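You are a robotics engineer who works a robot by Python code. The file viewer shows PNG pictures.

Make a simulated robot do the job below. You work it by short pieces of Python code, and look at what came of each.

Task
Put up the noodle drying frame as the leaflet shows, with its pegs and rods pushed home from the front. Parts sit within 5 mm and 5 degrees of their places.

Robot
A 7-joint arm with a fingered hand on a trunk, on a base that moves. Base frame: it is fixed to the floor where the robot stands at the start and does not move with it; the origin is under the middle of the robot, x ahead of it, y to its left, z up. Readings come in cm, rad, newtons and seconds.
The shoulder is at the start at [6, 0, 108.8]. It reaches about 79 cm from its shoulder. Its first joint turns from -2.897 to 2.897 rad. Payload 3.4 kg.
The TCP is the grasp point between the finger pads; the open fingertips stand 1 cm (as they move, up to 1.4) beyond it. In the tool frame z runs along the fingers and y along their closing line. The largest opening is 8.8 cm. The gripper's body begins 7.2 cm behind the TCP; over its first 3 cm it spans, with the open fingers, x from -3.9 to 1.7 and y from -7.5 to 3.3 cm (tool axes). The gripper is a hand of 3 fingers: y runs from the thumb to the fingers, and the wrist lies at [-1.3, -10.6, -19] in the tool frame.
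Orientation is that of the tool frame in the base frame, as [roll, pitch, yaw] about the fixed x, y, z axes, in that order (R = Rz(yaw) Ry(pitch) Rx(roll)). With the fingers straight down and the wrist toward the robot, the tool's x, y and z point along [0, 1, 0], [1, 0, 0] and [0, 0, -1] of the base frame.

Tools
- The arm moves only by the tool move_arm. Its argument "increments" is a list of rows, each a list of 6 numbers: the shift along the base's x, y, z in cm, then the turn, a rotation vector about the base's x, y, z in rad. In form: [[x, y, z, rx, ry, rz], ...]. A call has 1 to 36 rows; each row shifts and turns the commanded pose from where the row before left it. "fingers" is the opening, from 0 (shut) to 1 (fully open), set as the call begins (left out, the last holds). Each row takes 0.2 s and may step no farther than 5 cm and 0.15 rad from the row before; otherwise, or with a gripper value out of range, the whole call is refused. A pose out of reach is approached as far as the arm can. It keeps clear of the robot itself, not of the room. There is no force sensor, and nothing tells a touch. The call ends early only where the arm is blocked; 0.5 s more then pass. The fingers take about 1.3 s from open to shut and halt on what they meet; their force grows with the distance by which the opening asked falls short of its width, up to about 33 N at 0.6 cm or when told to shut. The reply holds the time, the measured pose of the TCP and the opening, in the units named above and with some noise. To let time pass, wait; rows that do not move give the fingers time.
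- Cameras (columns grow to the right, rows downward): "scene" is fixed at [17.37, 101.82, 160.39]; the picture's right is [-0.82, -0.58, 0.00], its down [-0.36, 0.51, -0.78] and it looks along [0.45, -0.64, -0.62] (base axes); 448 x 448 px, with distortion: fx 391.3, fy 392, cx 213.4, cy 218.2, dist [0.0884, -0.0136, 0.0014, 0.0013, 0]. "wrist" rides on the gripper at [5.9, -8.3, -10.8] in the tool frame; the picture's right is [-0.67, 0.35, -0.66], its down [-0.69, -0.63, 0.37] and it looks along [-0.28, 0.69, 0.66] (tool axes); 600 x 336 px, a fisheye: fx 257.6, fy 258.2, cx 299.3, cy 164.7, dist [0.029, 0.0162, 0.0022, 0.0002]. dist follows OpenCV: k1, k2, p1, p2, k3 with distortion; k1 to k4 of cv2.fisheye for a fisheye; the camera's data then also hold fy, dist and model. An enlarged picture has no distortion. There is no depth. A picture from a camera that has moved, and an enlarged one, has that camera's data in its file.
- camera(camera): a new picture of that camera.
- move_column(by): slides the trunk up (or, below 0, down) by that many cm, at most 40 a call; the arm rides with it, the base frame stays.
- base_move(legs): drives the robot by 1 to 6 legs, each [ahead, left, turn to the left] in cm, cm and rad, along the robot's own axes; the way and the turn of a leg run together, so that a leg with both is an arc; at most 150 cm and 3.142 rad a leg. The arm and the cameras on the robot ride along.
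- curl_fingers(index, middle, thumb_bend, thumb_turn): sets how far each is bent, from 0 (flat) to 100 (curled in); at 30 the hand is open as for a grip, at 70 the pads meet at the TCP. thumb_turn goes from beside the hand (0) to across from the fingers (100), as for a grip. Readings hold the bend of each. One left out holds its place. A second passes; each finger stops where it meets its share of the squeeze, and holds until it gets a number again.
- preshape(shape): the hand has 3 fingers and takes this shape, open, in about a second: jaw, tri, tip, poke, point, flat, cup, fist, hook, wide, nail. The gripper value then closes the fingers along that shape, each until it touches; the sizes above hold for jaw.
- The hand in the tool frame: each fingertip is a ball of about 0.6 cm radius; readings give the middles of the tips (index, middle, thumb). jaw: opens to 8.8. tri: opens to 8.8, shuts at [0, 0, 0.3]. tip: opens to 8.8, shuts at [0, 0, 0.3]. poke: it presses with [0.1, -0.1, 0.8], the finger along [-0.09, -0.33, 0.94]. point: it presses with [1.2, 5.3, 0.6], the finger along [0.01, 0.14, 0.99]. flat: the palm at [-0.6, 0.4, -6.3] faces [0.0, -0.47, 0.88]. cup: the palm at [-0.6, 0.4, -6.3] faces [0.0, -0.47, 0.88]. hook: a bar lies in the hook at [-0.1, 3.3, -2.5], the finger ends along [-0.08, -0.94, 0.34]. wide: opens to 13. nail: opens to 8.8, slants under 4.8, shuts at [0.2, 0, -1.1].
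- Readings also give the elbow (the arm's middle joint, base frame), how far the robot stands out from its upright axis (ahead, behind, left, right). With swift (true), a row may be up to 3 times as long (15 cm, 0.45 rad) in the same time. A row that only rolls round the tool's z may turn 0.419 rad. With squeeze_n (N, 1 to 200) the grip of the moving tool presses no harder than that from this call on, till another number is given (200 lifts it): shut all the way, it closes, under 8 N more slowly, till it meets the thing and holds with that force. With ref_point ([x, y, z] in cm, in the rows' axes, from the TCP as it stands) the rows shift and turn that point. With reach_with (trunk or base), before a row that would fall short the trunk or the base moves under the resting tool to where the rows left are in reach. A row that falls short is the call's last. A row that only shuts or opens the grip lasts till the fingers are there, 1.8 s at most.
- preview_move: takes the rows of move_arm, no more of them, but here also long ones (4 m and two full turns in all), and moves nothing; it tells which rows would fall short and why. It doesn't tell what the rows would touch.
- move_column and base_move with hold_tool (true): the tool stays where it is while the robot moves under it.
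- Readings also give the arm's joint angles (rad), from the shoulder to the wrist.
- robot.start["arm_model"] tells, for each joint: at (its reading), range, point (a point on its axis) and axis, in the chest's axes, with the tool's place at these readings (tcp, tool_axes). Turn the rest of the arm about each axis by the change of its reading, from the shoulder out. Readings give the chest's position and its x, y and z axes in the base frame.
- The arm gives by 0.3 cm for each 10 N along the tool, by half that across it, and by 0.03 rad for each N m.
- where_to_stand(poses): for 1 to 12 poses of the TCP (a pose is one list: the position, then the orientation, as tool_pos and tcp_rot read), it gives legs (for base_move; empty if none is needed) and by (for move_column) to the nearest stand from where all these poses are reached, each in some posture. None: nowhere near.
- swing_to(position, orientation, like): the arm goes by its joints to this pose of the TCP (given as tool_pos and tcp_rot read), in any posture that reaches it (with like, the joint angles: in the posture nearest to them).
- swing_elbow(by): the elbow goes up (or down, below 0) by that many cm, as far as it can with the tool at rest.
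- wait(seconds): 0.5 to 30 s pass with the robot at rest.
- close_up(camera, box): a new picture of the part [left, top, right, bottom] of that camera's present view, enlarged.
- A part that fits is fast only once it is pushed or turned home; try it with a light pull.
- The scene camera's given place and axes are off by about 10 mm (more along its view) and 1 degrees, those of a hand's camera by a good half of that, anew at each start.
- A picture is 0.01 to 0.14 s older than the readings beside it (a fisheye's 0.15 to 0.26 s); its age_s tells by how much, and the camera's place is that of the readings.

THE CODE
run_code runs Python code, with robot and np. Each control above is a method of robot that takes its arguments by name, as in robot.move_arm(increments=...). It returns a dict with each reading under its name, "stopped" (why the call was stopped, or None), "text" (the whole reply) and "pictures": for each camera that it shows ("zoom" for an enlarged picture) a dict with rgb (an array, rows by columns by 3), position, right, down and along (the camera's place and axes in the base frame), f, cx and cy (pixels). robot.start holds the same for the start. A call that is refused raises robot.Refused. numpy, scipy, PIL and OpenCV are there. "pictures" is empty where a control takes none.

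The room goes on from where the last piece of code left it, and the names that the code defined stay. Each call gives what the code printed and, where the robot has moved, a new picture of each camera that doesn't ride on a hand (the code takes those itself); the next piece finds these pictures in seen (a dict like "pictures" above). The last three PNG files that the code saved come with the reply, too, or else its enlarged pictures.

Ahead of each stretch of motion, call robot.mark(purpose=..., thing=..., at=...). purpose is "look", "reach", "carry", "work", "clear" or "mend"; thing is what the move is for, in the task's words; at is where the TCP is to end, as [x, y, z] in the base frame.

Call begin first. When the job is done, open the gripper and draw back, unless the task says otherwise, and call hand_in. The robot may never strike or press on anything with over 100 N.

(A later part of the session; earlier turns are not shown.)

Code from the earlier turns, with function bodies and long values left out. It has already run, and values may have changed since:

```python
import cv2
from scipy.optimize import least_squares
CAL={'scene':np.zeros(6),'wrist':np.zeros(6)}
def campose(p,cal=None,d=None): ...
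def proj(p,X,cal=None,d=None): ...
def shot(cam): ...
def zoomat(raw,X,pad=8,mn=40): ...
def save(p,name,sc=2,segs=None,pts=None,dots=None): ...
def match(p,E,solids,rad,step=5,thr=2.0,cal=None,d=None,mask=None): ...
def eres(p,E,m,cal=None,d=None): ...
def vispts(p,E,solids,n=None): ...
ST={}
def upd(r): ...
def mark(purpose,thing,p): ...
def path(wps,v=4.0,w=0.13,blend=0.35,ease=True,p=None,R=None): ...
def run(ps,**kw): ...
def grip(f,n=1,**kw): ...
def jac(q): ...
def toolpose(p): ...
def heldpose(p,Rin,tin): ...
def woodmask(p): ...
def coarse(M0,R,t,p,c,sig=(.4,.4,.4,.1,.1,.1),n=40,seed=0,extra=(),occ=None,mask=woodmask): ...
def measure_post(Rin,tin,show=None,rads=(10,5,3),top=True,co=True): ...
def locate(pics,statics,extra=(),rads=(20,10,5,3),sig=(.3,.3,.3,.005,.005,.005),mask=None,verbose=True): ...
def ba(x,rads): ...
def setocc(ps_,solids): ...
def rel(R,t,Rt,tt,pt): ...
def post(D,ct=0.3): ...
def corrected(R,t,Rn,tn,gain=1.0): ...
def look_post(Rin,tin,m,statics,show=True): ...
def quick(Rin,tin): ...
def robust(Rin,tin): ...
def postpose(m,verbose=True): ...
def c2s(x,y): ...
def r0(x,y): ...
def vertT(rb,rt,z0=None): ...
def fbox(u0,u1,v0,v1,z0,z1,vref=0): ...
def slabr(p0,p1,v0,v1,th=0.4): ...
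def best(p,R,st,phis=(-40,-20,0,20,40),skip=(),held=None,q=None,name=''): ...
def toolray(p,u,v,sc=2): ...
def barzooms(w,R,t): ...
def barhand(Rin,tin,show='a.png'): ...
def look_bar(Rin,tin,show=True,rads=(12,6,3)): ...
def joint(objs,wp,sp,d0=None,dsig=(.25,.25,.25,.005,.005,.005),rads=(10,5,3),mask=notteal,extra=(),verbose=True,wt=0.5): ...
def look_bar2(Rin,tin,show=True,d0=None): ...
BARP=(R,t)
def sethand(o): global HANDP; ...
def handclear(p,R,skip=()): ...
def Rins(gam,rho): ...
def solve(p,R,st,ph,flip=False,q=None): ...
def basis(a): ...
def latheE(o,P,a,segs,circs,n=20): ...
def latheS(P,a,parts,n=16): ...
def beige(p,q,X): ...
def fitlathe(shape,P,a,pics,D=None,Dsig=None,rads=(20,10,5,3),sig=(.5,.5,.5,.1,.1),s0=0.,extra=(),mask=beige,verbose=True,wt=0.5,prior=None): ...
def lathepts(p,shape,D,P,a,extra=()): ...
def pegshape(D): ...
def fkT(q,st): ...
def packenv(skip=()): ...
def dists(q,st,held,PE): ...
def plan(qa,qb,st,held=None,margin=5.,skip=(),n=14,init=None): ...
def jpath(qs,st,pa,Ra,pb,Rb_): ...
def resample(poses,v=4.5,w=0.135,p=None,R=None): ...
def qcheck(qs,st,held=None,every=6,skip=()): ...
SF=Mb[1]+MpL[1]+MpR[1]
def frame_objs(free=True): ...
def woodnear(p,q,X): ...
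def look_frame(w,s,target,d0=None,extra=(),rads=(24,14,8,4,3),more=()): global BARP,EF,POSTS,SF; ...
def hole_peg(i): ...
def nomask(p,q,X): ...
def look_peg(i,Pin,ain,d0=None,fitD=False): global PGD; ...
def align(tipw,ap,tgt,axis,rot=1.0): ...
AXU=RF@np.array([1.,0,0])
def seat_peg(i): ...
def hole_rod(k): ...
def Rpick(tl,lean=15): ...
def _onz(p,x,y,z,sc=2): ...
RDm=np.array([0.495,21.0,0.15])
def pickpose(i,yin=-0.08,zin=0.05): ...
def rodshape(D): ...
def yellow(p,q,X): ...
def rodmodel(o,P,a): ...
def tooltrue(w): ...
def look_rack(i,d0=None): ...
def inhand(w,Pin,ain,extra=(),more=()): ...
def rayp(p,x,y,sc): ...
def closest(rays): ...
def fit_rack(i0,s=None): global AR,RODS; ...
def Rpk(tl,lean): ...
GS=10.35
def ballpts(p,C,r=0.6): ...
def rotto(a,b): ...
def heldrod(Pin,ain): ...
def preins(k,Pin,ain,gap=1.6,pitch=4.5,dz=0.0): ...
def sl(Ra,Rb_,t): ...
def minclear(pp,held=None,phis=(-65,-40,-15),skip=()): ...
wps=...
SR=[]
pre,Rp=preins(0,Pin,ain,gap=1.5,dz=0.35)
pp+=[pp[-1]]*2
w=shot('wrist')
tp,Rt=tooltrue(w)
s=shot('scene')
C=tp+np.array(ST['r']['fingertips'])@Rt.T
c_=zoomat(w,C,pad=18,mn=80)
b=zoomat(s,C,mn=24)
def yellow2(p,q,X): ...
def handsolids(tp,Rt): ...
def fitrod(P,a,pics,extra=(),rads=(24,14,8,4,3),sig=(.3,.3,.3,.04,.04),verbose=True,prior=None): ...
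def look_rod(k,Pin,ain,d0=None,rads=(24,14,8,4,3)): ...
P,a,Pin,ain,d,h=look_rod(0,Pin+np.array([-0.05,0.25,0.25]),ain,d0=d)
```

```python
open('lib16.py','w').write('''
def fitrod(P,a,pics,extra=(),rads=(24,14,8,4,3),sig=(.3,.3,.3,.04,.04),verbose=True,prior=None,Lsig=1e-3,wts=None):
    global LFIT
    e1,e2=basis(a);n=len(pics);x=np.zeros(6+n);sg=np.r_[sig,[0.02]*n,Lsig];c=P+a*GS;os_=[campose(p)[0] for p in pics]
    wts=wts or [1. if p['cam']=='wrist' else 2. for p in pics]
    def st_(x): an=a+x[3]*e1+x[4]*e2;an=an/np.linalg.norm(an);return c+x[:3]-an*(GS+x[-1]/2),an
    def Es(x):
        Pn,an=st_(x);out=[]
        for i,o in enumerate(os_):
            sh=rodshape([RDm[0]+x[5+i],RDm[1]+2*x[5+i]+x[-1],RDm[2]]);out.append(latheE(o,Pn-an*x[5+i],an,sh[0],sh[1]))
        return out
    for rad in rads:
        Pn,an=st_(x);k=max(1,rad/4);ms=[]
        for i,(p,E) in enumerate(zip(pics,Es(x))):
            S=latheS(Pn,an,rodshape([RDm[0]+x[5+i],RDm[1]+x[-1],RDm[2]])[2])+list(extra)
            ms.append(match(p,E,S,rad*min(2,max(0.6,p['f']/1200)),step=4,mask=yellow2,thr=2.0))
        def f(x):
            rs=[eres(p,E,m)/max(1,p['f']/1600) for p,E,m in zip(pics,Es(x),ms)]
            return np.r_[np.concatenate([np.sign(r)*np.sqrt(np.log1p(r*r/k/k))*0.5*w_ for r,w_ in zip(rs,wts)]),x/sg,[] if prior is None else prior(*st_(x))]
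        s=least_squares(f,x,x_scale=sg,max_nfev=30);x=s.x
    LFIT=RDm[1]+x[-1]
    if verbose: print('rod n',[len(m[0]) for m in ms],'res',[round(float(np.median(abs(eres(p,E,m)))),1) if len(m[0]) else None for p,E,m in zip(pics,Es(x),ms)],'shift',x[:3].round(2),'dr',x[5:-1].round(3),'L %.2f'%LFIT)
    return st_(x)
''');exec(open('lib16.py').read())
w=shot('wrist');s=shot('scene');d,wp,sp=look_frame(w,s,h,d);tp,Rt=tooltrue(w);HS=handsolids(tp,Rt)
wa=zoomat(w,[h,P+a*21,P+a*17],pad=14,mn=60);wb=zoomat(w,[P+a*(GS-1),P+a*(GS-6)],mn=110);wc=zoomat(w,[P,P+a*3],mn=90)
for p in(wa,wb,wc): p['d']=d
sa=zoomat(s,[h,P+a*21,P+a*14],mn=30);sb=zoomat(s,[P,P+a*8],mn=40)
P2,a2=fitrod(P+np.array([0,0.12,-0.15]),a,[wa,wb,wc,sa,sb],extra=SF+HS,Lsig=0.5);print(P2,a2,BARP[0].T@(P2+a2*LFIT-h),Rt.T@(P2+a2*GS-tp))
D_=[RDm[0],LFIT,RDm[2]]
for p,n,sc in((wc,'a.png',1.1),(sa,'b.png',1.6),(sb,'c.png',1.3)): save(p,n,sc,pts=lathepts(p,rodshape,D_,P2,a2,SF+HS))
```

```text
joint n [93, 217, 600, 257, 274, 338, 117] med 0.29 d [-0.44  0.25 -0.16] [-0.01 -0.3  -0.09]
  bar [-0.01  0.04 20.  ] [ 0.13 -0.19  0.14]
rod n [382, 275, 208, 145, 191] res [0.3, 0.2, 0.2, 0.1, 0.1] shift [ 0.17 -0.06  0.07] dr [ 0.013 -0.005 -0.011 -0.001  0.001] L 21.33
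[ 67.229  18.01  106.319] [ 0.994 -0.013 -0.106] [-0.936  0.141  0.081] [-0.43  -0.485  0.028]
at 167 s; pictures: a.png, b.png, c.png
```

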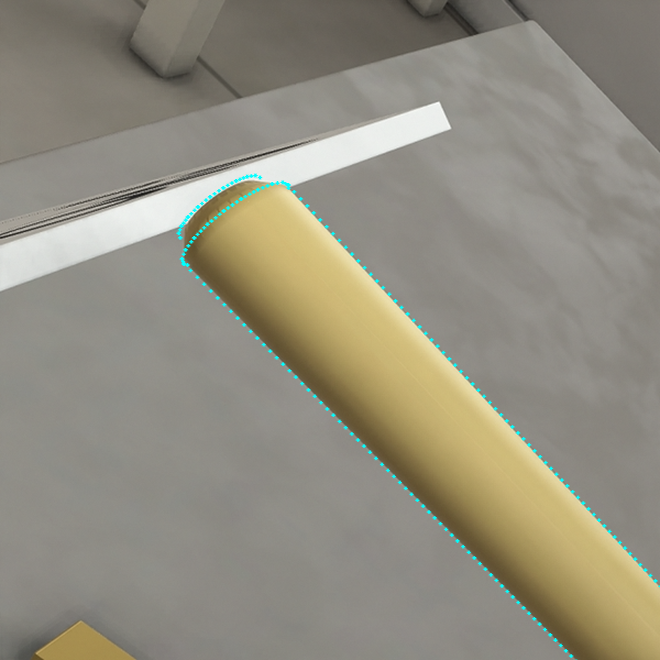

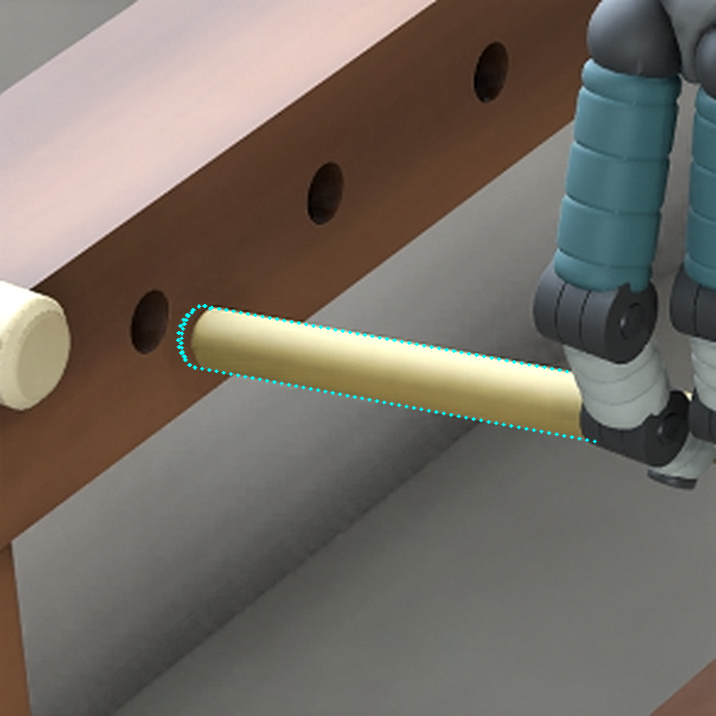

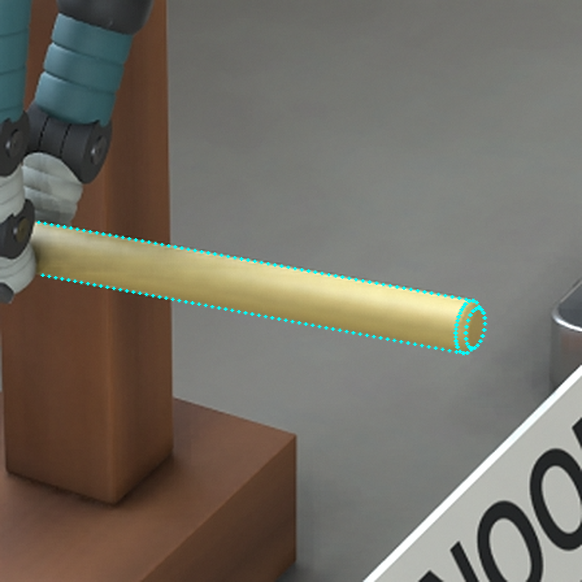

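```python
save(w,'a.png',1.6);print(w.get('age_s'),s.get('age_s'))
print(toolpose(w)[0],toolpose(wa)[0],toolpose(wb)[0],toolpose(wc)[0],ST['p'])
print(CAL)
```

```text
0.226 0.086
[ 77.491  18.137 105.463] [ 77.491  18.137 105.463] [ 77.491  18.137 105.463] [ 77.491  18.137 105.463] [ 77.701  17.975 105.59 ]
{'scene': array([ 0.77 , -0.377,  0.72 , -0.009,  0.001,  0.01 ]), 'wrist': array([-0.093,  0.142,  0.185, -0.003,  0.006, -0.004])}
at 167 s; pictures: a.png
```

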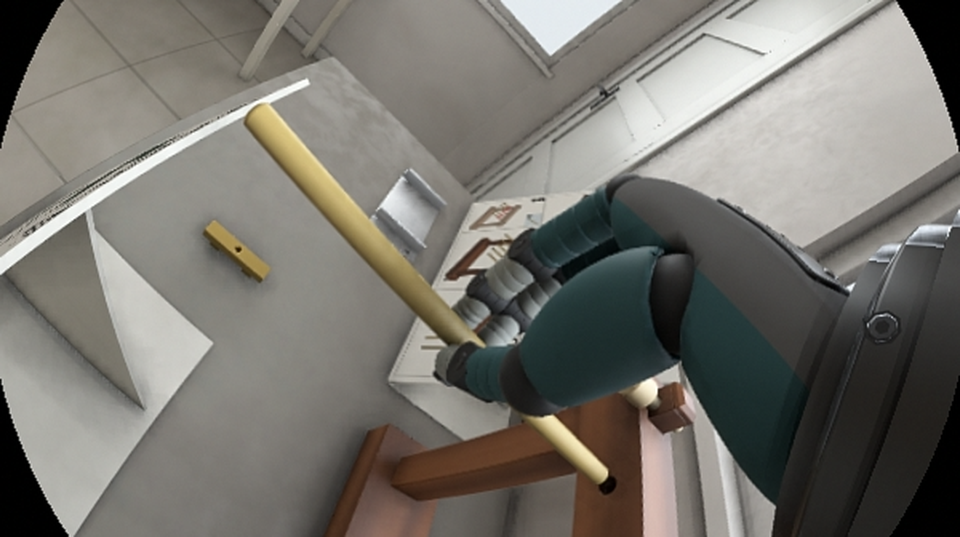

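```python
open('lib17.py','w').write('''
def tooltrue(w): return toolpose(w)
def look_rod(k,Pin,ain,d0=None,rads=(24,14,8,4,3),show=True):
    w=shot('wrist');s=shot('scene')
    d,wp,sp=look_frame(w,s,hole_rod(k),d0,extra=SR);h=hole_rod(k)
    tp,Rt=toolpose(w);P,a=tp+Rt@Pin,Rt@ain;HS=handsolids(tp,Rt);L=RDm[1]
    wa=zoomat(w,[h,P+a*L,P+a*17],pad=14,mn=60);wb=zoomat(w,[P+a*(GS-1),P+a*(GS-6)],mn=110);wc=zoomat(w,[P,P+a*3],mn=90)
    for p in(wa,wb,wc): p['d']=d
    sa=zoomat(s,[h,P+a*L,P+a*14],mn=30);sb=zoomat(s,[P,P+a*8],mn=40)
    P,a=fitrod(P,a,[wa,wb,wc,sa,sb],extra=SF+SR+HS,rads=rads,Lsig=0.01)
    Rh=BARP[0];tipw=P+a*LFIT;al=Rh.T@a
    Pin,ain=Rt.T@(P-tp),Rt.T@a;th=Rh.T@(tipw-h);rr=Rh.T@(P-h)
    print('  tip rel hole',th.round(2),'rear',rr.round(2),'axis yaw %.1f pitch %.1f'%(np.degrees(al[1]),np.degrees(al[2])),'| in hand',(Pin+ain*GS).round(2),ain.round(3),'true-cmd',(tp-ST['cp']).round(2))
    So=SF+SR+HS+latheS(P,a,rodshape(RDm)[2]);D_=[RDm[0],LFIT,RDm[2]]
    if show:
        for p,n,sc in((wa,'a.png',1.0),(sa,'b.png',1.5),(sb,'c.png',1.1)): save(p,n,sc,pts=np.r_[vispts(p,EF,So),lathepts(p,rodshape,D_,P,a,SF+SR+HS)])
    return P,a,Pin,ain,d,h,tipw
''');exec(open('lib17.py').read())
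RDm=np.array([0.495,21.2,0.15]);GS=10.45
tp,Rt=toolpose(w)
P,a,Pin,ain,d,h,tipw=look_rod(0,Rt.T@(P2-tp),Rt.T@a2,d0=d)
```

```text
joint n [94, 218, 599, 258, 274, 338, 117] med 0.29 d [-0.44  0.25 -0.16] [-0.01 -0.31 -0.08]
  bar [-0.01  0.04 19.99] [ 0.13 -0.18  0.14]
rod n [309, 297, 206, 144, 195] res [0.2, 0.3, 0.2, 0.3, 0.1] shift [ 0. -0.  0.] dr [ 0.014 -0.004 -0.01  -0.004  0.001] L 21.20
  tip rel hole [-1.07  0.14  0.1 ] rear [-22.14   0.14   2.4 ] axis yaw -0.0 pitch -6.2 | in hand [-0.14 -0.29  0.2 ] [-0.993  0.027  0.116] true-cmd [ 0.12  0.12 -0.02]
at 167 s; pictures: a.png, b.png, c.png
```

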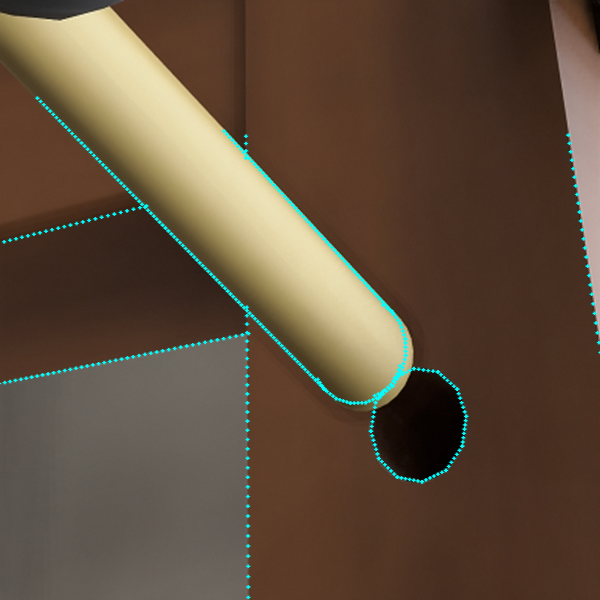

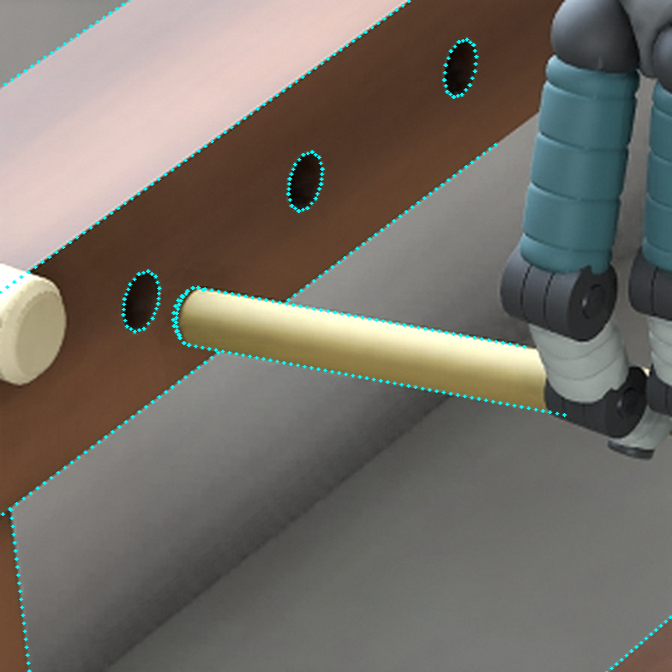

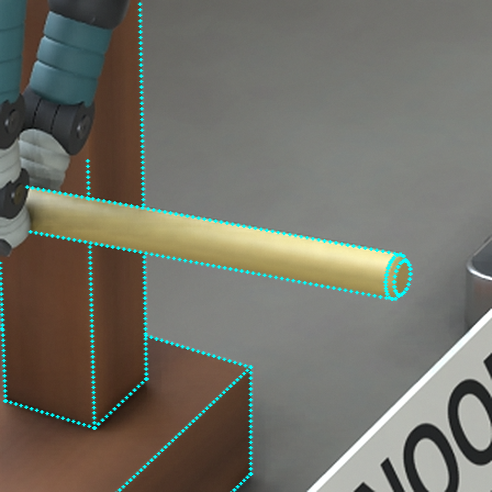

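```python
Rh=BARP[0];p1,R1=align(tipw,a,h+Rh@[-0.35,0,0.0],Rh[:,0])
mark('work','rod',p1+AXU*3.8)
run(path([(p1,R1)],v=0.8,w=0.05)+[(p1,R1)]*2)
P,a,Pin,ain,d,h,tipw=look_rod(0,Pin,ain,d0=d)
```

```text
t=168.7 stop=None tcp=[ 78.29  18.01 104.12] w=0.66 q=[ 1.63 -0.99  2.17  1.1  -1.64 -0.87  1.92] elbow=[ 54. -17. 124.] base=[ 43.992 -39.649  -0.001] chestz=111.2 err=[ 0.29  0.14 -0.07] rot=[0.27 0.14 0.06]
joint n [110, 198, 587, 234, 276, 337, 164] med 0.28 d [-0.37  0.26  0.03] [ 0.01 -0.31 -0.03]
  bar [-0.02  0.03 19.99] [ 0.12 -0.14  0.1 ]
rod n [236, 298, 213, 159, 199] res [0.2, 0.1, 0.1, 0.3, 0.2] shift [-0.12  0.06 -0.  ] dr [-0.002  0.005  0.007 -0.002 -0.002] L 21.19
  tip rel hole [-0.6   0.37  0.32] rear [-21.78  -0.02  -0.39] axis yaw 1.1 pitch 1.9 | in hand [-0.02 -0.23  0.2 ] [-0.995  0.051  0.083] true-cmd [ 0.02  0.23 -0.03]
at 169 s; pictures: scene, a.png, b.png, c.png
```

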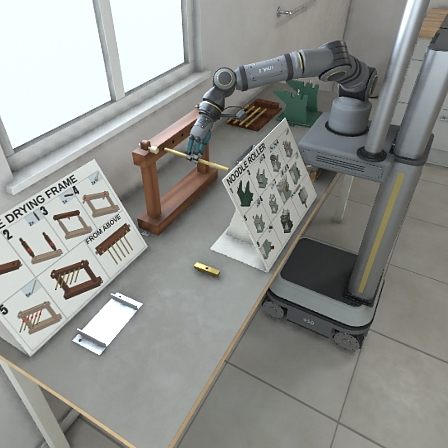

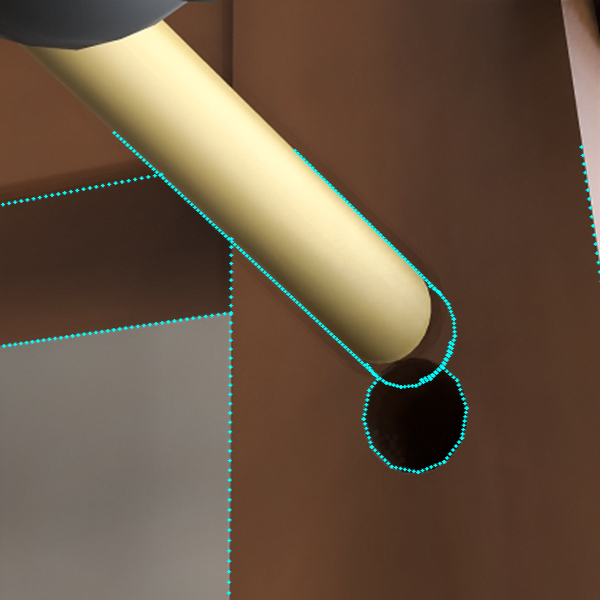

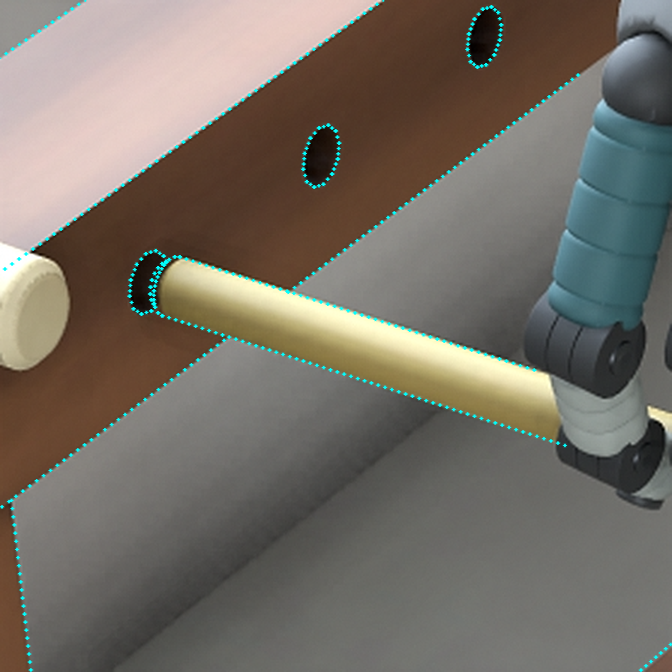

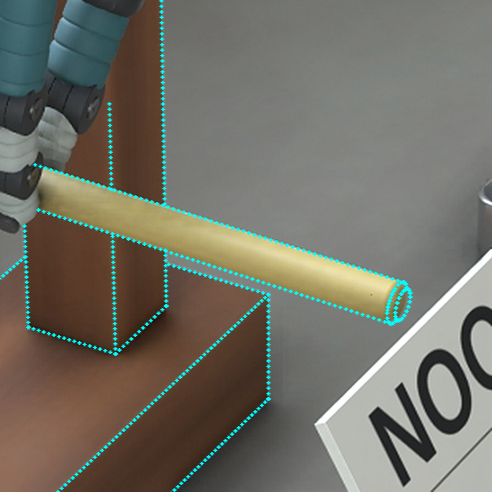

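```python
def quick(Pin,ain):
    w=shot('wrist');tp,Rt=toolpose(w);P,a=tp+Rt@Pin,Rt@ain;HS=handsolids(tp,Rt)
    pics=[zoomat(w,[P+a*21.2,P+a*17],pad=14,mn=60),zoomat(w,[P+a*(GS-1),P+a*(GS-6)],mn=110),zoomat(w,[P,P+a*3],mn=90)]
    P,a=fitrod(P,a,pics,extra=HS,Lsig=0.001,verbose=False);Pin,ain=Rt.T@(P-tp),Rt.T@a
    print('t %.1f'%ST['r']['time_s'],'w',ST['r']['grip_width'],ST['r']['bend'],'grip',(Pin+ain*GS).round(2),ain.round(3),'tip px',proj(w,P+a*21.2).round(1),'rear px',proj(w,P).round(1));return Pin,ain
Pq,aq=quick(Pin,ain)
for i in range(4):
    upd(robot.wait(seconds=0.5));Pq,aq=quick(Pq,aq)
```

```text
t 168.7 w 0.66 [69.0, 68.0, 66.0, 100.0] grip [-0.07 -0.3   0.12] [-0.994  0.055  0.089] tip px [[378.6 293.2]] rear px [[151.1  73. ]]
t 169.2 w 0.67 [69.0, 68.0, 66.0, 100.0] grip [ 0.04 -0.13  0.39] [-0.996  0.044  0.075] tip px [[376.9 292.3]] rear px [[151.5  74.1]]
t 169.7 w 0.69 [68.0, 68.0, 66.0, 100.0] grip [ 0.04 -0.15  0.4 ] [-0.996  0.01   0.092] tip px [[373.8 296.7]] rear px [[157.4  69.1]]
t 170.2 w 0.69 [68.0, 69.0, 65.0, 100.0] grip [ 0.05 -0.13  0.39] [-0.998  0.024  0.065] tip px [[377.5 294.7]] rear px [[153.6  73.4]]
t 170.7 w 0.49 [68.0, 68.0, 66.0, 100.0] grip [ 0.04 -0.16  0.41] [-0.999  0.015  0.048] tip px [[379. 296.]] rear px [[153.5  75.3]]
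at 171 s; pictures: scene, 888_zoom.png, 889_zoom.png, 890_zoom.png
```

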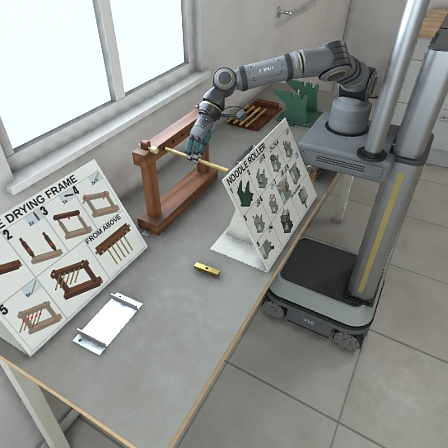

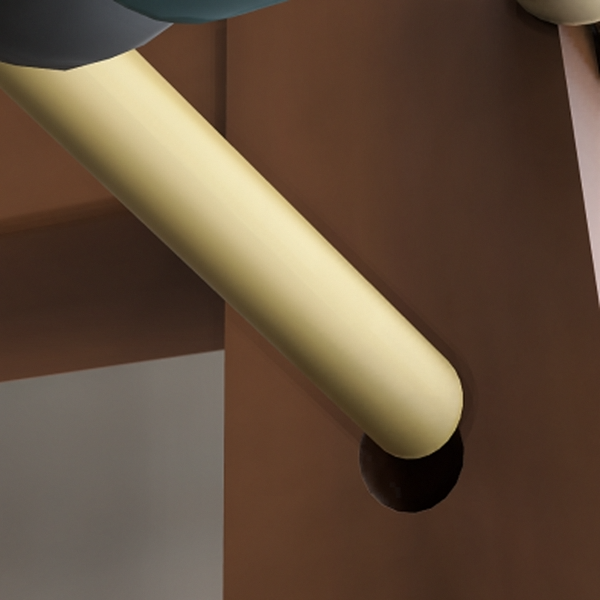

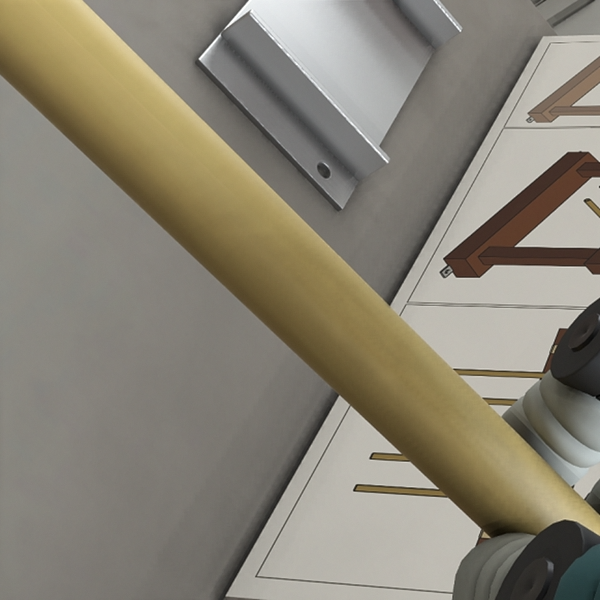

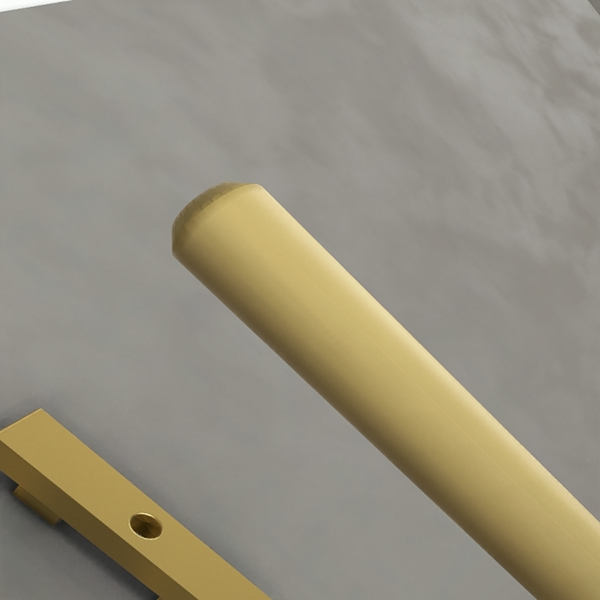

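```python
grip(0.0,squeeze_n=5);Pq,aq=quick(Pq,aq)
for i in range(2):
    upd(robot.wait(seconds=0.5));Pq,aq=quick(Pq,aq);print(ST['r']['fingertips'])
P,a,Pin,ain,d,h,tipw=look_rod(0,Pq,aq,d0=d)
```

```text
t=171.2 stop=None tcp=[ 78.29  18.   104.12] w=0.54 q=[ 1.63 -0.99  2.17  1.1  -1.64 -0.87  1.92] elbow=[ 54. -17. 124.] base=[ 43.992 -39.649  -0.001] chestz=111.2 err=[ 0.29  0.13 -0.07] rot=[0.27 0.14 0.06]
t 171.2 w 0.54 [68.0, 69.0, 66.0, 100.0] grip [ 0.06 -0.15  0.44] [-0.996  0.017  0.086] tip px [[374.3 295.7]] rear px [[155.4  70.8]]
t 171.7 w 0.56 [69.0, 69.0, 66.0, 100.0] grip [ 0.07 -0.12  0.42] [-0.996  0.021  0.085] tip px [[374.6 295. ]] rear px [[155.1  70.6]]
[[0.72, 0.77, 0.35], [-0.95, 0.78, 0.22], [-0.01, -1.12, 0.25]]
t 172.2 w 0.56 [69.0, 69.0, 66.0, 100.0] grip [ 0.08 -0.12  0.42] [-0.996  0.021  0.086] tip px [[374.6 294.9]] rear px [[155.1  70.6]]
[[0.72, 0.77, 0.35], [-0.95, 0.78, 0.22], [-0.01, -1.12, 0.25]]
joint n [101, 200, 590, 234, 274, 336, 162] med 0.26 d [-0.36  0.25  0.04] [ 0.02 -0.3  -0.02]
  bar [-0.01  0.02 19.99] [ 0.1  -0.17  0.07]
rod n [301, 303, 184, 153, 190] res [0.1, 0.1, 0.1, 0.5, 0.1] shift [-0.05 -0.17  0.15] dr [ 0.007  0.002  0.    -0.002  0.001] L 21.18
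  tip rel hole [-0.72  0.17  0.07] rear [-21.89   0.12  -0.23] axis yaw 0.1 pitch 0.8 | in hand [ 0.09 -0.27  0.23] [-0.995  0.031  0.099] true-cmd [ 0.02  0.22 -0.04]
at 172 s; pictures: scene, a.png, b.png, c.png
```

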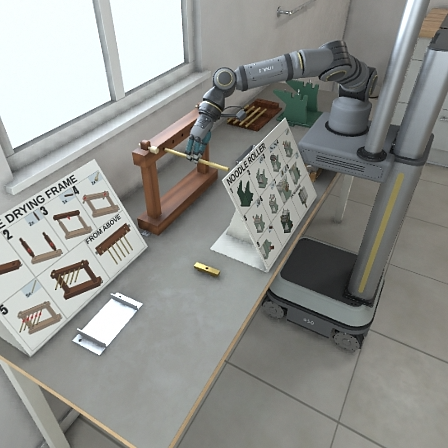

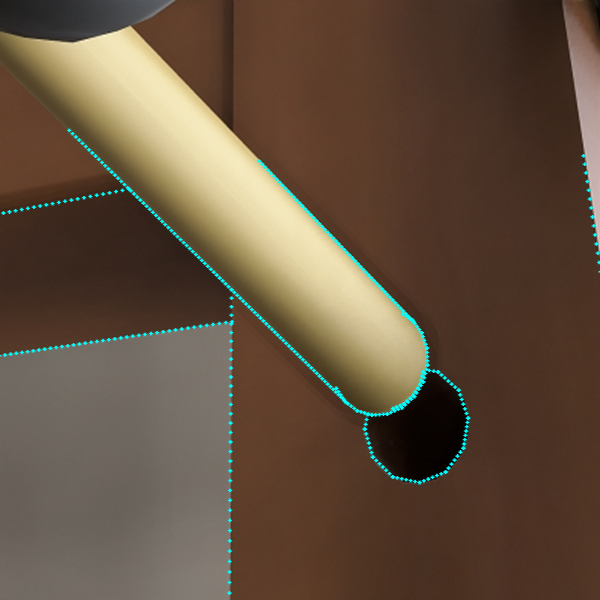

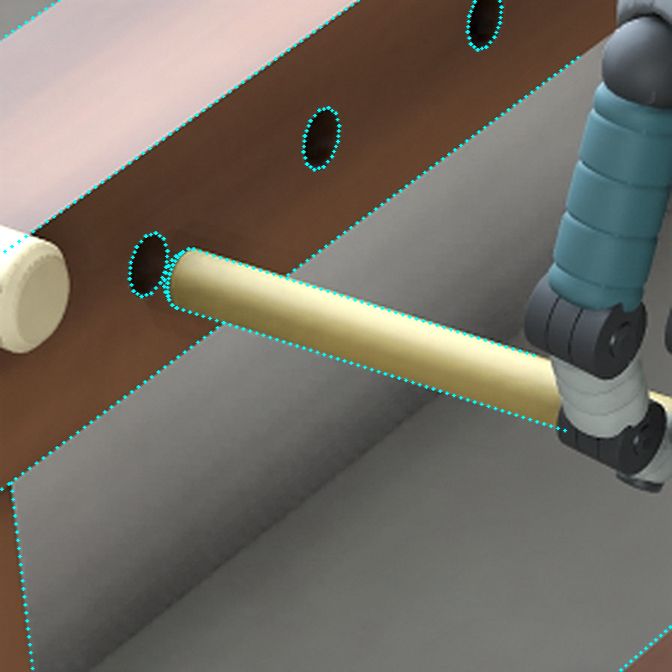

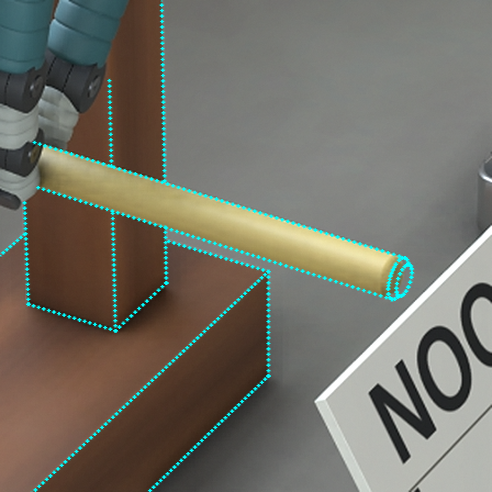

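```python
RDm=np.array([0.495,21.0,0.15]);GS=10.35;Pin=Pin+ain*0.18
Rh=BARP[0];p1,R1=align(tipw,a,h+Rh@[-0.2,0,0.0],Rh[:,0])
run([((ST['cp']+p1)/2,R1),(p1,R1),(p1,R1),(p1,R1)])
P,a,Pin,ain,d,h,tipw=look_rod(0,Pin,ain,d0=d)
```

```text
t=173.1 stop=None tcp=[ 78.73  17.77 104.28] w=0.56 q=[ 1.65 -1.    2.16  1.07 -1.65 -0.89  1.94] elbow=[ 55. -17. 124.] base=[ 43.992 -39.649  -0.001] chestz=111.2 err=[0.22 0.04 0.01] rot=[-0.05 -0.2   0.21]
joint n [92, 200, 590, 245, 275, 340, 127] med 0.31 d [-0.48  0.36  0.01] [-0.04 -0.42 -0.06]
  bar [-0.    0.02 19.99] [ 0.13 -0.25  0.09]
rod n [292, 300, 213, 153, 196] res [0.2, 0.1, 0.1, 0.3, 0.2] shift [-0.06 -0.02  0.02] dr [ 0.004  0.    -0.001  0.005 -0.001] L 20.99
  tip rel hole [-0.41  0.07  0.08] rear [-21.4   -0.01  -0.07] axis yaw 0.2 pitch 0.4 | in hand [ 0.06 -0.28  0.21] [-0.995  0.031  0.099] true-cmd [-0.12  0.28 -0.07]
at 173 s; pictures: scene, a.png, b.png, c.png
```

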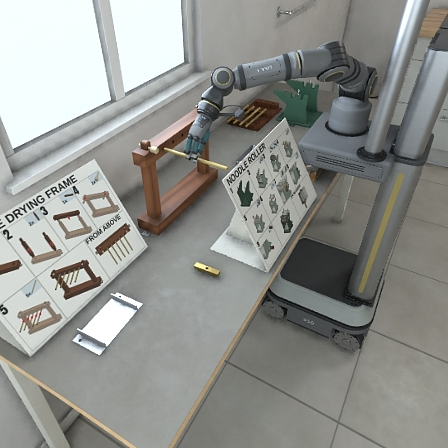

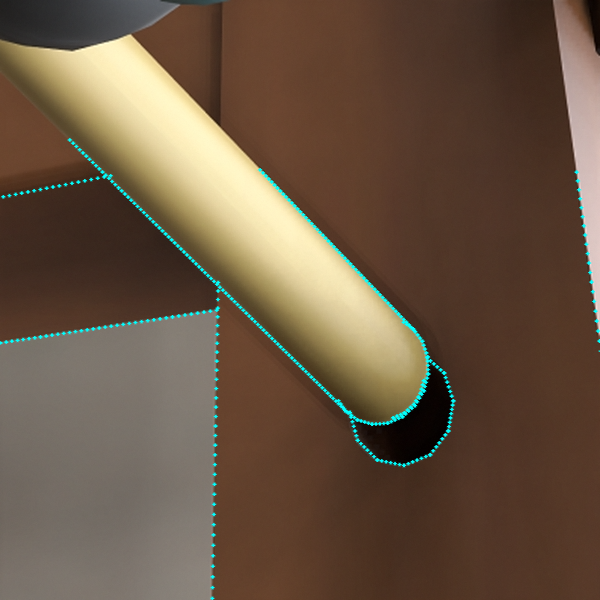

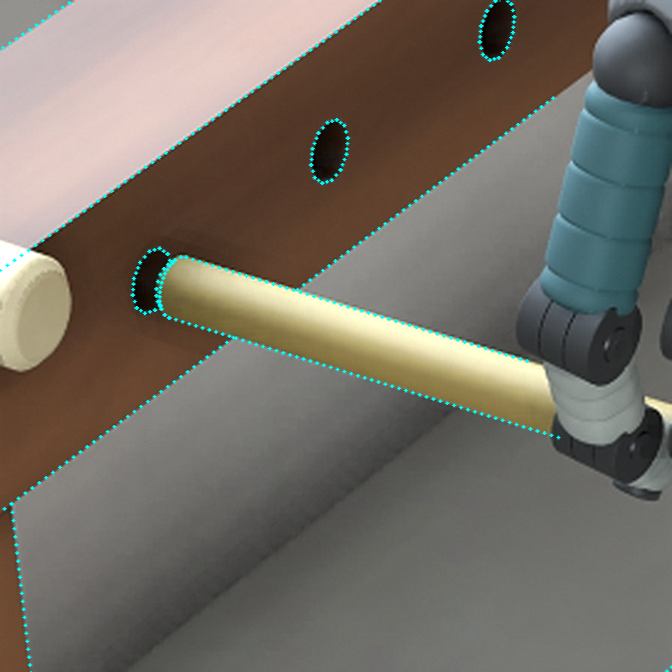

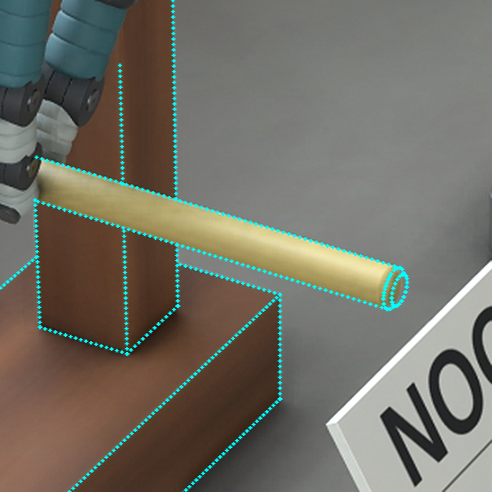

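```python
Rh=BARP[0];pa=ST['cp']+Rh@[0,-0.07,-0.08];R1=ST['cR'];xa=Rh[:,0]
run([(pa+xa*t,R1) for t in(0.15,0.5,0.9,1.3,1.3,1.3)])
P,a,Pin,ain,d,h,tipw=look_rod(0,Pin,ain,d0=d)
```

```text
t=174.7 stop=None tcp=[ 80.19  17.79 104.28] w=0.44 q=[ 1.7  -1.03  2.17  1.01 -1.63 -0.91  1.94] elbow=[ 56. -17. 123.] base=[ 43.992 -39.649  -0.001] chestz=111.2 err=[0.39 0.15 0.09] rot=[0.25 0.07 0.13]
joint n [86, 183, 580, 207, 276, 338, 129] med 0.32 d [-0.47  0.34  0.03] [ 0.04 -0.29 -0.13]
  bar [-0.01  0.02 19.99] [ 0.13 -0.24  0.08]
rod n [189, 306, 219, 53, 150] res [0.3, 0.4, 0.2, 2.5, 2.8] shift [-0.07 -0.34  0.31] dr [-0.031 -0.007  0.003 -0.009 -0.035] L 21.00
  tip rel hole [ 1.02 -0.87  0.78] rear [-19.93   0.12  -0.39] axis yaw -2.7 pitch 3.2 | in hand [ 0.07 -0.56 -0.15] [-0.999 -0.01   0.038] true-cmd [ 0.08  0.28 -0.11]
at 175 s; pictures: scene, a.png, b.png, c.png
```

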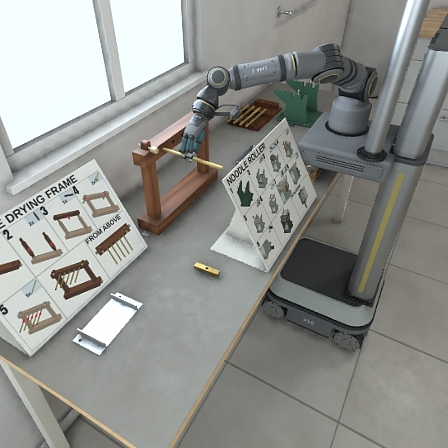

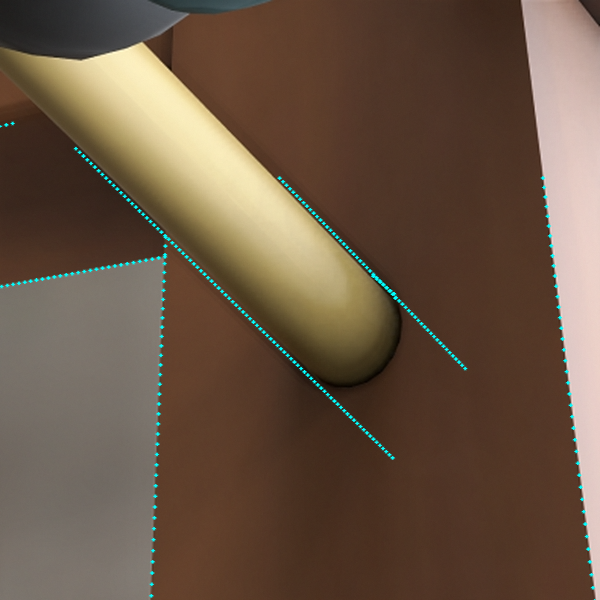

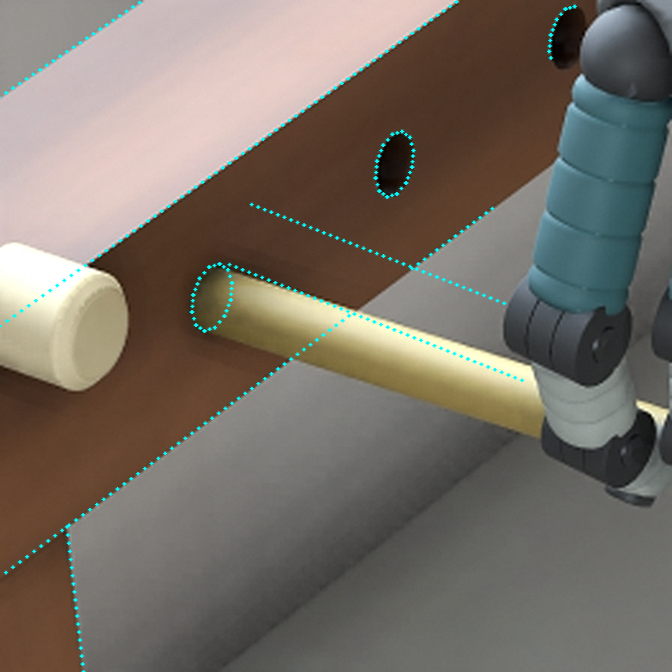

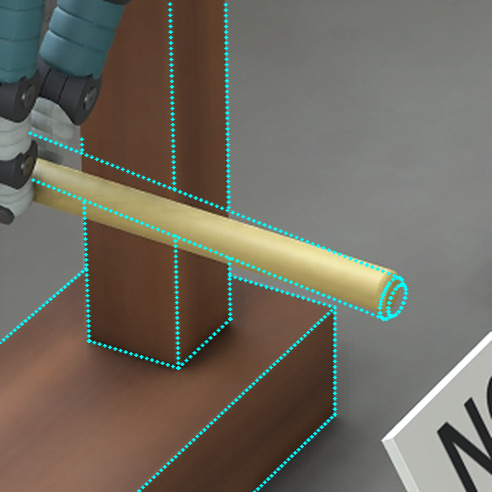

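```python
open('lib18.py','w').write('''
def look_in(k,P,a,d0=None,held=True,show=True):
    """rod k stands in its hole: axis goes through the hole's middle"""
    w=shot('wrist');s=shot('scene')
    d,wp,sp=look_frame(w,s,hole_rod(k),d0,extra=SR+latheS(P,a,rodshape(RDm)[2]));h=hole_rod(k);Rh=BARP[0]
    tp,Rt=toolpose(w);HS=handsolids(tp,Rt);Ld=np.linalg.norm(h-P);a=(h-P)/Ld
    pics=[zoomat(s,[h,P+a*11],mn=30),zoomat(s,[P,P+a*8],mn=40)]
    if held:
        wp=[zoomat(w,[h,h-a*3],pad=14,mn=60),zoomat(w,[P+a*(GS-1),P+a*(GS-6)],mn=110),zoomat(w,[P,P+a*3],mn=90)]
        for p in wp: p['d']=d
        pics+=wp
    def prior(P,a): e=(h-P)-a*((h-P)@a);return np.r_[e/0.004,(0 if held else 1)*(Rh.T@a)[1]/0.01]
    P,a=fitrod(P,a,pics,extra=SF+SR+HS,rads=(20,12,6,3),prior=prior,sig=(.5,.15,.15,.02,.02))
    al=Rh.T@a;rr=Rh.T@(P-h);Pin,ain=Rt.T@(P-tp),Rt.T@a
    print('  rear rel hole',rr.round(2),'axis yaw %.1f pitch %.1f'%(np.degrees(al[1]),np.degrees(al[2])),'| in hand',(Pin+ain*GS).round(2),ain.round(3),'true-cmd',(tp-ST['cp']).round(2))
    if show:
        for p,n,sc in((pics[0],'b.png',1.3),(pics[1],'c.png',1.3)): save(p,n,sc,pts=lathepts(p,rodshape,RDm,P,a,SF+SR+HS))
    return P,a,Pin,ain,d,h
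''');exec(open('lib18.py').read())
P,a,Pin,ain,d,h=look_in(0,h+BARP[0]@[-19.95,0,-0.1],AXU,d0=d)
```

```text
joint n [68, 171, 578, 199, 261, 329, 126] med 0.27 d [-0.45  0.33  0.03] [ 0.04 -0.26 -0.12]
  bar [-0.01  0.01 19.99] [ 0.12 -0.23  0.06]
rod n [124, 198, 188, 305, 211] res [0.3, 0.2, 0.5, 0.1, 0.1] shift [ 0.04  0.01 -0.11] dr [ 0.002 -0.001  0.006  0.004  0.004] L 21.00
  rear rel hole [-19.91   0.03  -0.31] axis yaw -0.1 pitch 0.9 | in hand [ 0.09 -0.25  0.25] [-0.996  0.027  0.086] true-cmd [ 0.09  0.27 -0.11]
at 175 s; pictures: b.png, c.png
```

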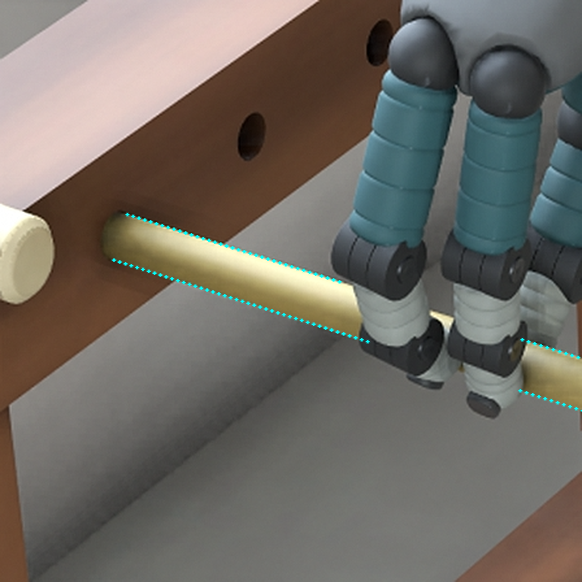

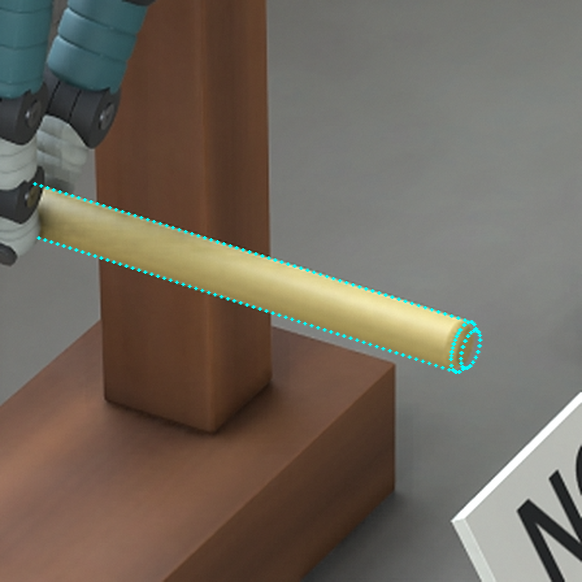

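```python
Rh=BARP[0];pa=ST['cp']+Rh@[0,0,0.12];R1=ST['cR'];xa=Rh[:,0]
run([(pa+xa*t,R1) for t in(0.5,1.2,1.9,2.4,2.8,2.8,2.8)])
print(ST['r']['fingertips'])
P,a,Pin,ain,d,h=look_in(0,h+BARP[0]@[-17.4,0,-0.05],AXU,d0=d)
```

```text
t=176.2 stop=None tcp=[ 82.85  17.79 104.31] w=0.41 q=[ 1.82 -1.1   2.16  0.85 -1.62 -0.96  1.99] elbow=[ 58. -17. 121.] base=[ 43.992 -39.649  -0.001] chestz=111.2 err=[ 0.24  0.2  -0.01] rot=[0.25 0.07 0.13]
[[0.53, 0.75, 0.4], [-0.95, 0.78, 0.22], [0.05, -1.08, 0.29]]
joint n [59, 124, 554, 84, 223, 338, 143] med 0.29 d [-0.36  0.04  0.  ] [ 0.14 -0.28  0.25]
  bar [ 0.38 -0.   20.  ] [ 0.13  0.39 -0.03]
rod n [108, 187, 66, 306, 179] res [0.5, 0.1, 0.9, 0.2, 0.2] shift [ 0.03  0.06 -0.  ] dr [0.004 0.005 0.017 0.005 0.006] L 21.00
  rear rel hole [-17.8    0.14  -0.27] axis yaw -0.5 pitch 0.8 | in hand [ 0.21 -0.23  0.32] [-0.995  0.014  0.094] true-cmd [-0.06  0.29 -0.01]
at 176 s; pictures: scene, b.png, c.png
```

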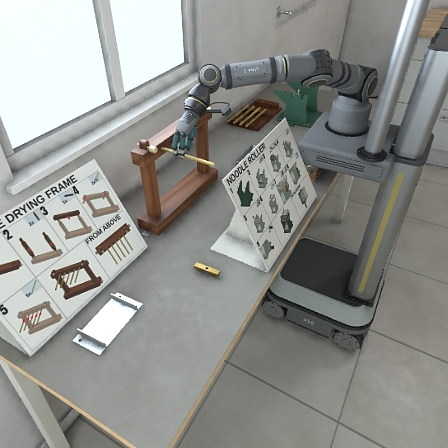

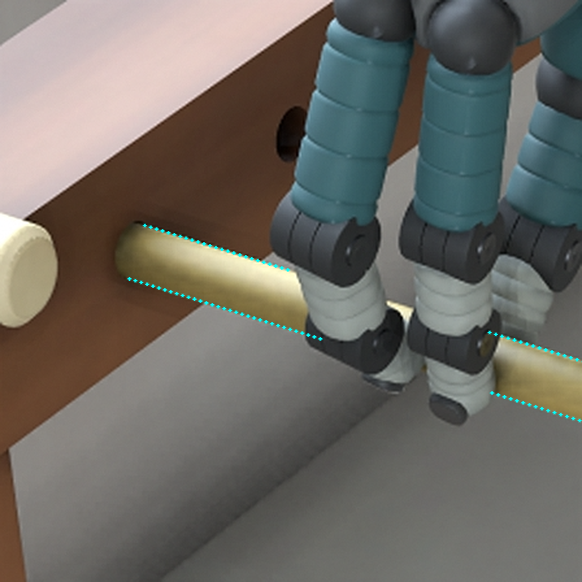

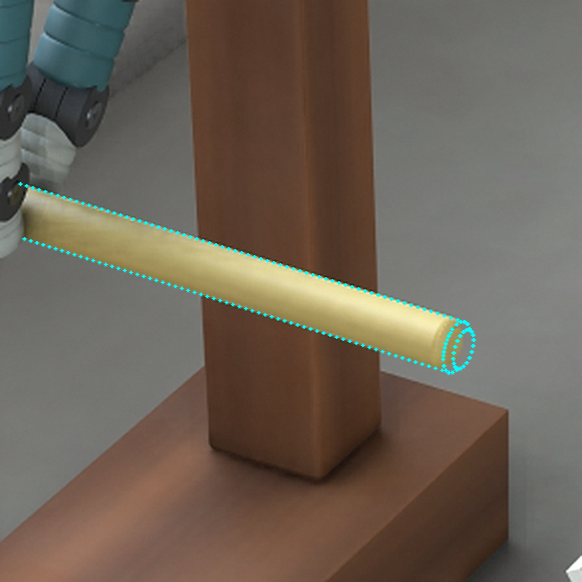

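```python
pa=ST['cp']+Rh@[0,-0.05,0.05]
run([(pa+xa*t,R1) for t in(0.3,0.55,0.55,0.55)])
print(ST['r']['fingertips'])
P,a,Pin,ain,d,h=look_in(0,P+xa*0.3,AXU,d0=d)
```

```text
t=177.2 stop=None tcp=[ 83.31  17.72 104.23] w=0.44 q=[ 1.84 -1.12  2.16  0.81 -1.62 -0.97  2.  ] elbow=[ 59. -17. 121.] base=[ 43.992 -39.649  -0.001] chestz=111.2 err=[ 0.15  0.18 -0.14] rot=[0.25 0.07 0.24]
[[0.53, 0.75, 0.4], [-0.95, 0.78, 0.22], [0.09, -1.09, 0.36]]
joint n [56, 118, 551, 64, 215, 336, 165] med 0.30 d [-0.32  0.18 -0.13] [ 0.18 -0.35  0.12]
  bar [ 0.5 -0.  20. ] [ 0.13  0.8  -0.03]
rod n [105, 201, 50, 310, 206] res [0.4, 0.2, 1.1, 0.5, 0.4] shift [-0.   -0.07  0.05] dr [ 0.004 -0.001  0.022  0.002  0.002] L 21.00
  rear rel hole [-17.63  -0.02  -0.29] axis yaw 0.1 pitch 0.9 | in hand [ 0.41 -0.25  0.15] [-0.994  0.021  0.103] true-cmd [-0.1   0.31 -0.14]
at 177 s; pictures: scene, b.png, c.png
```

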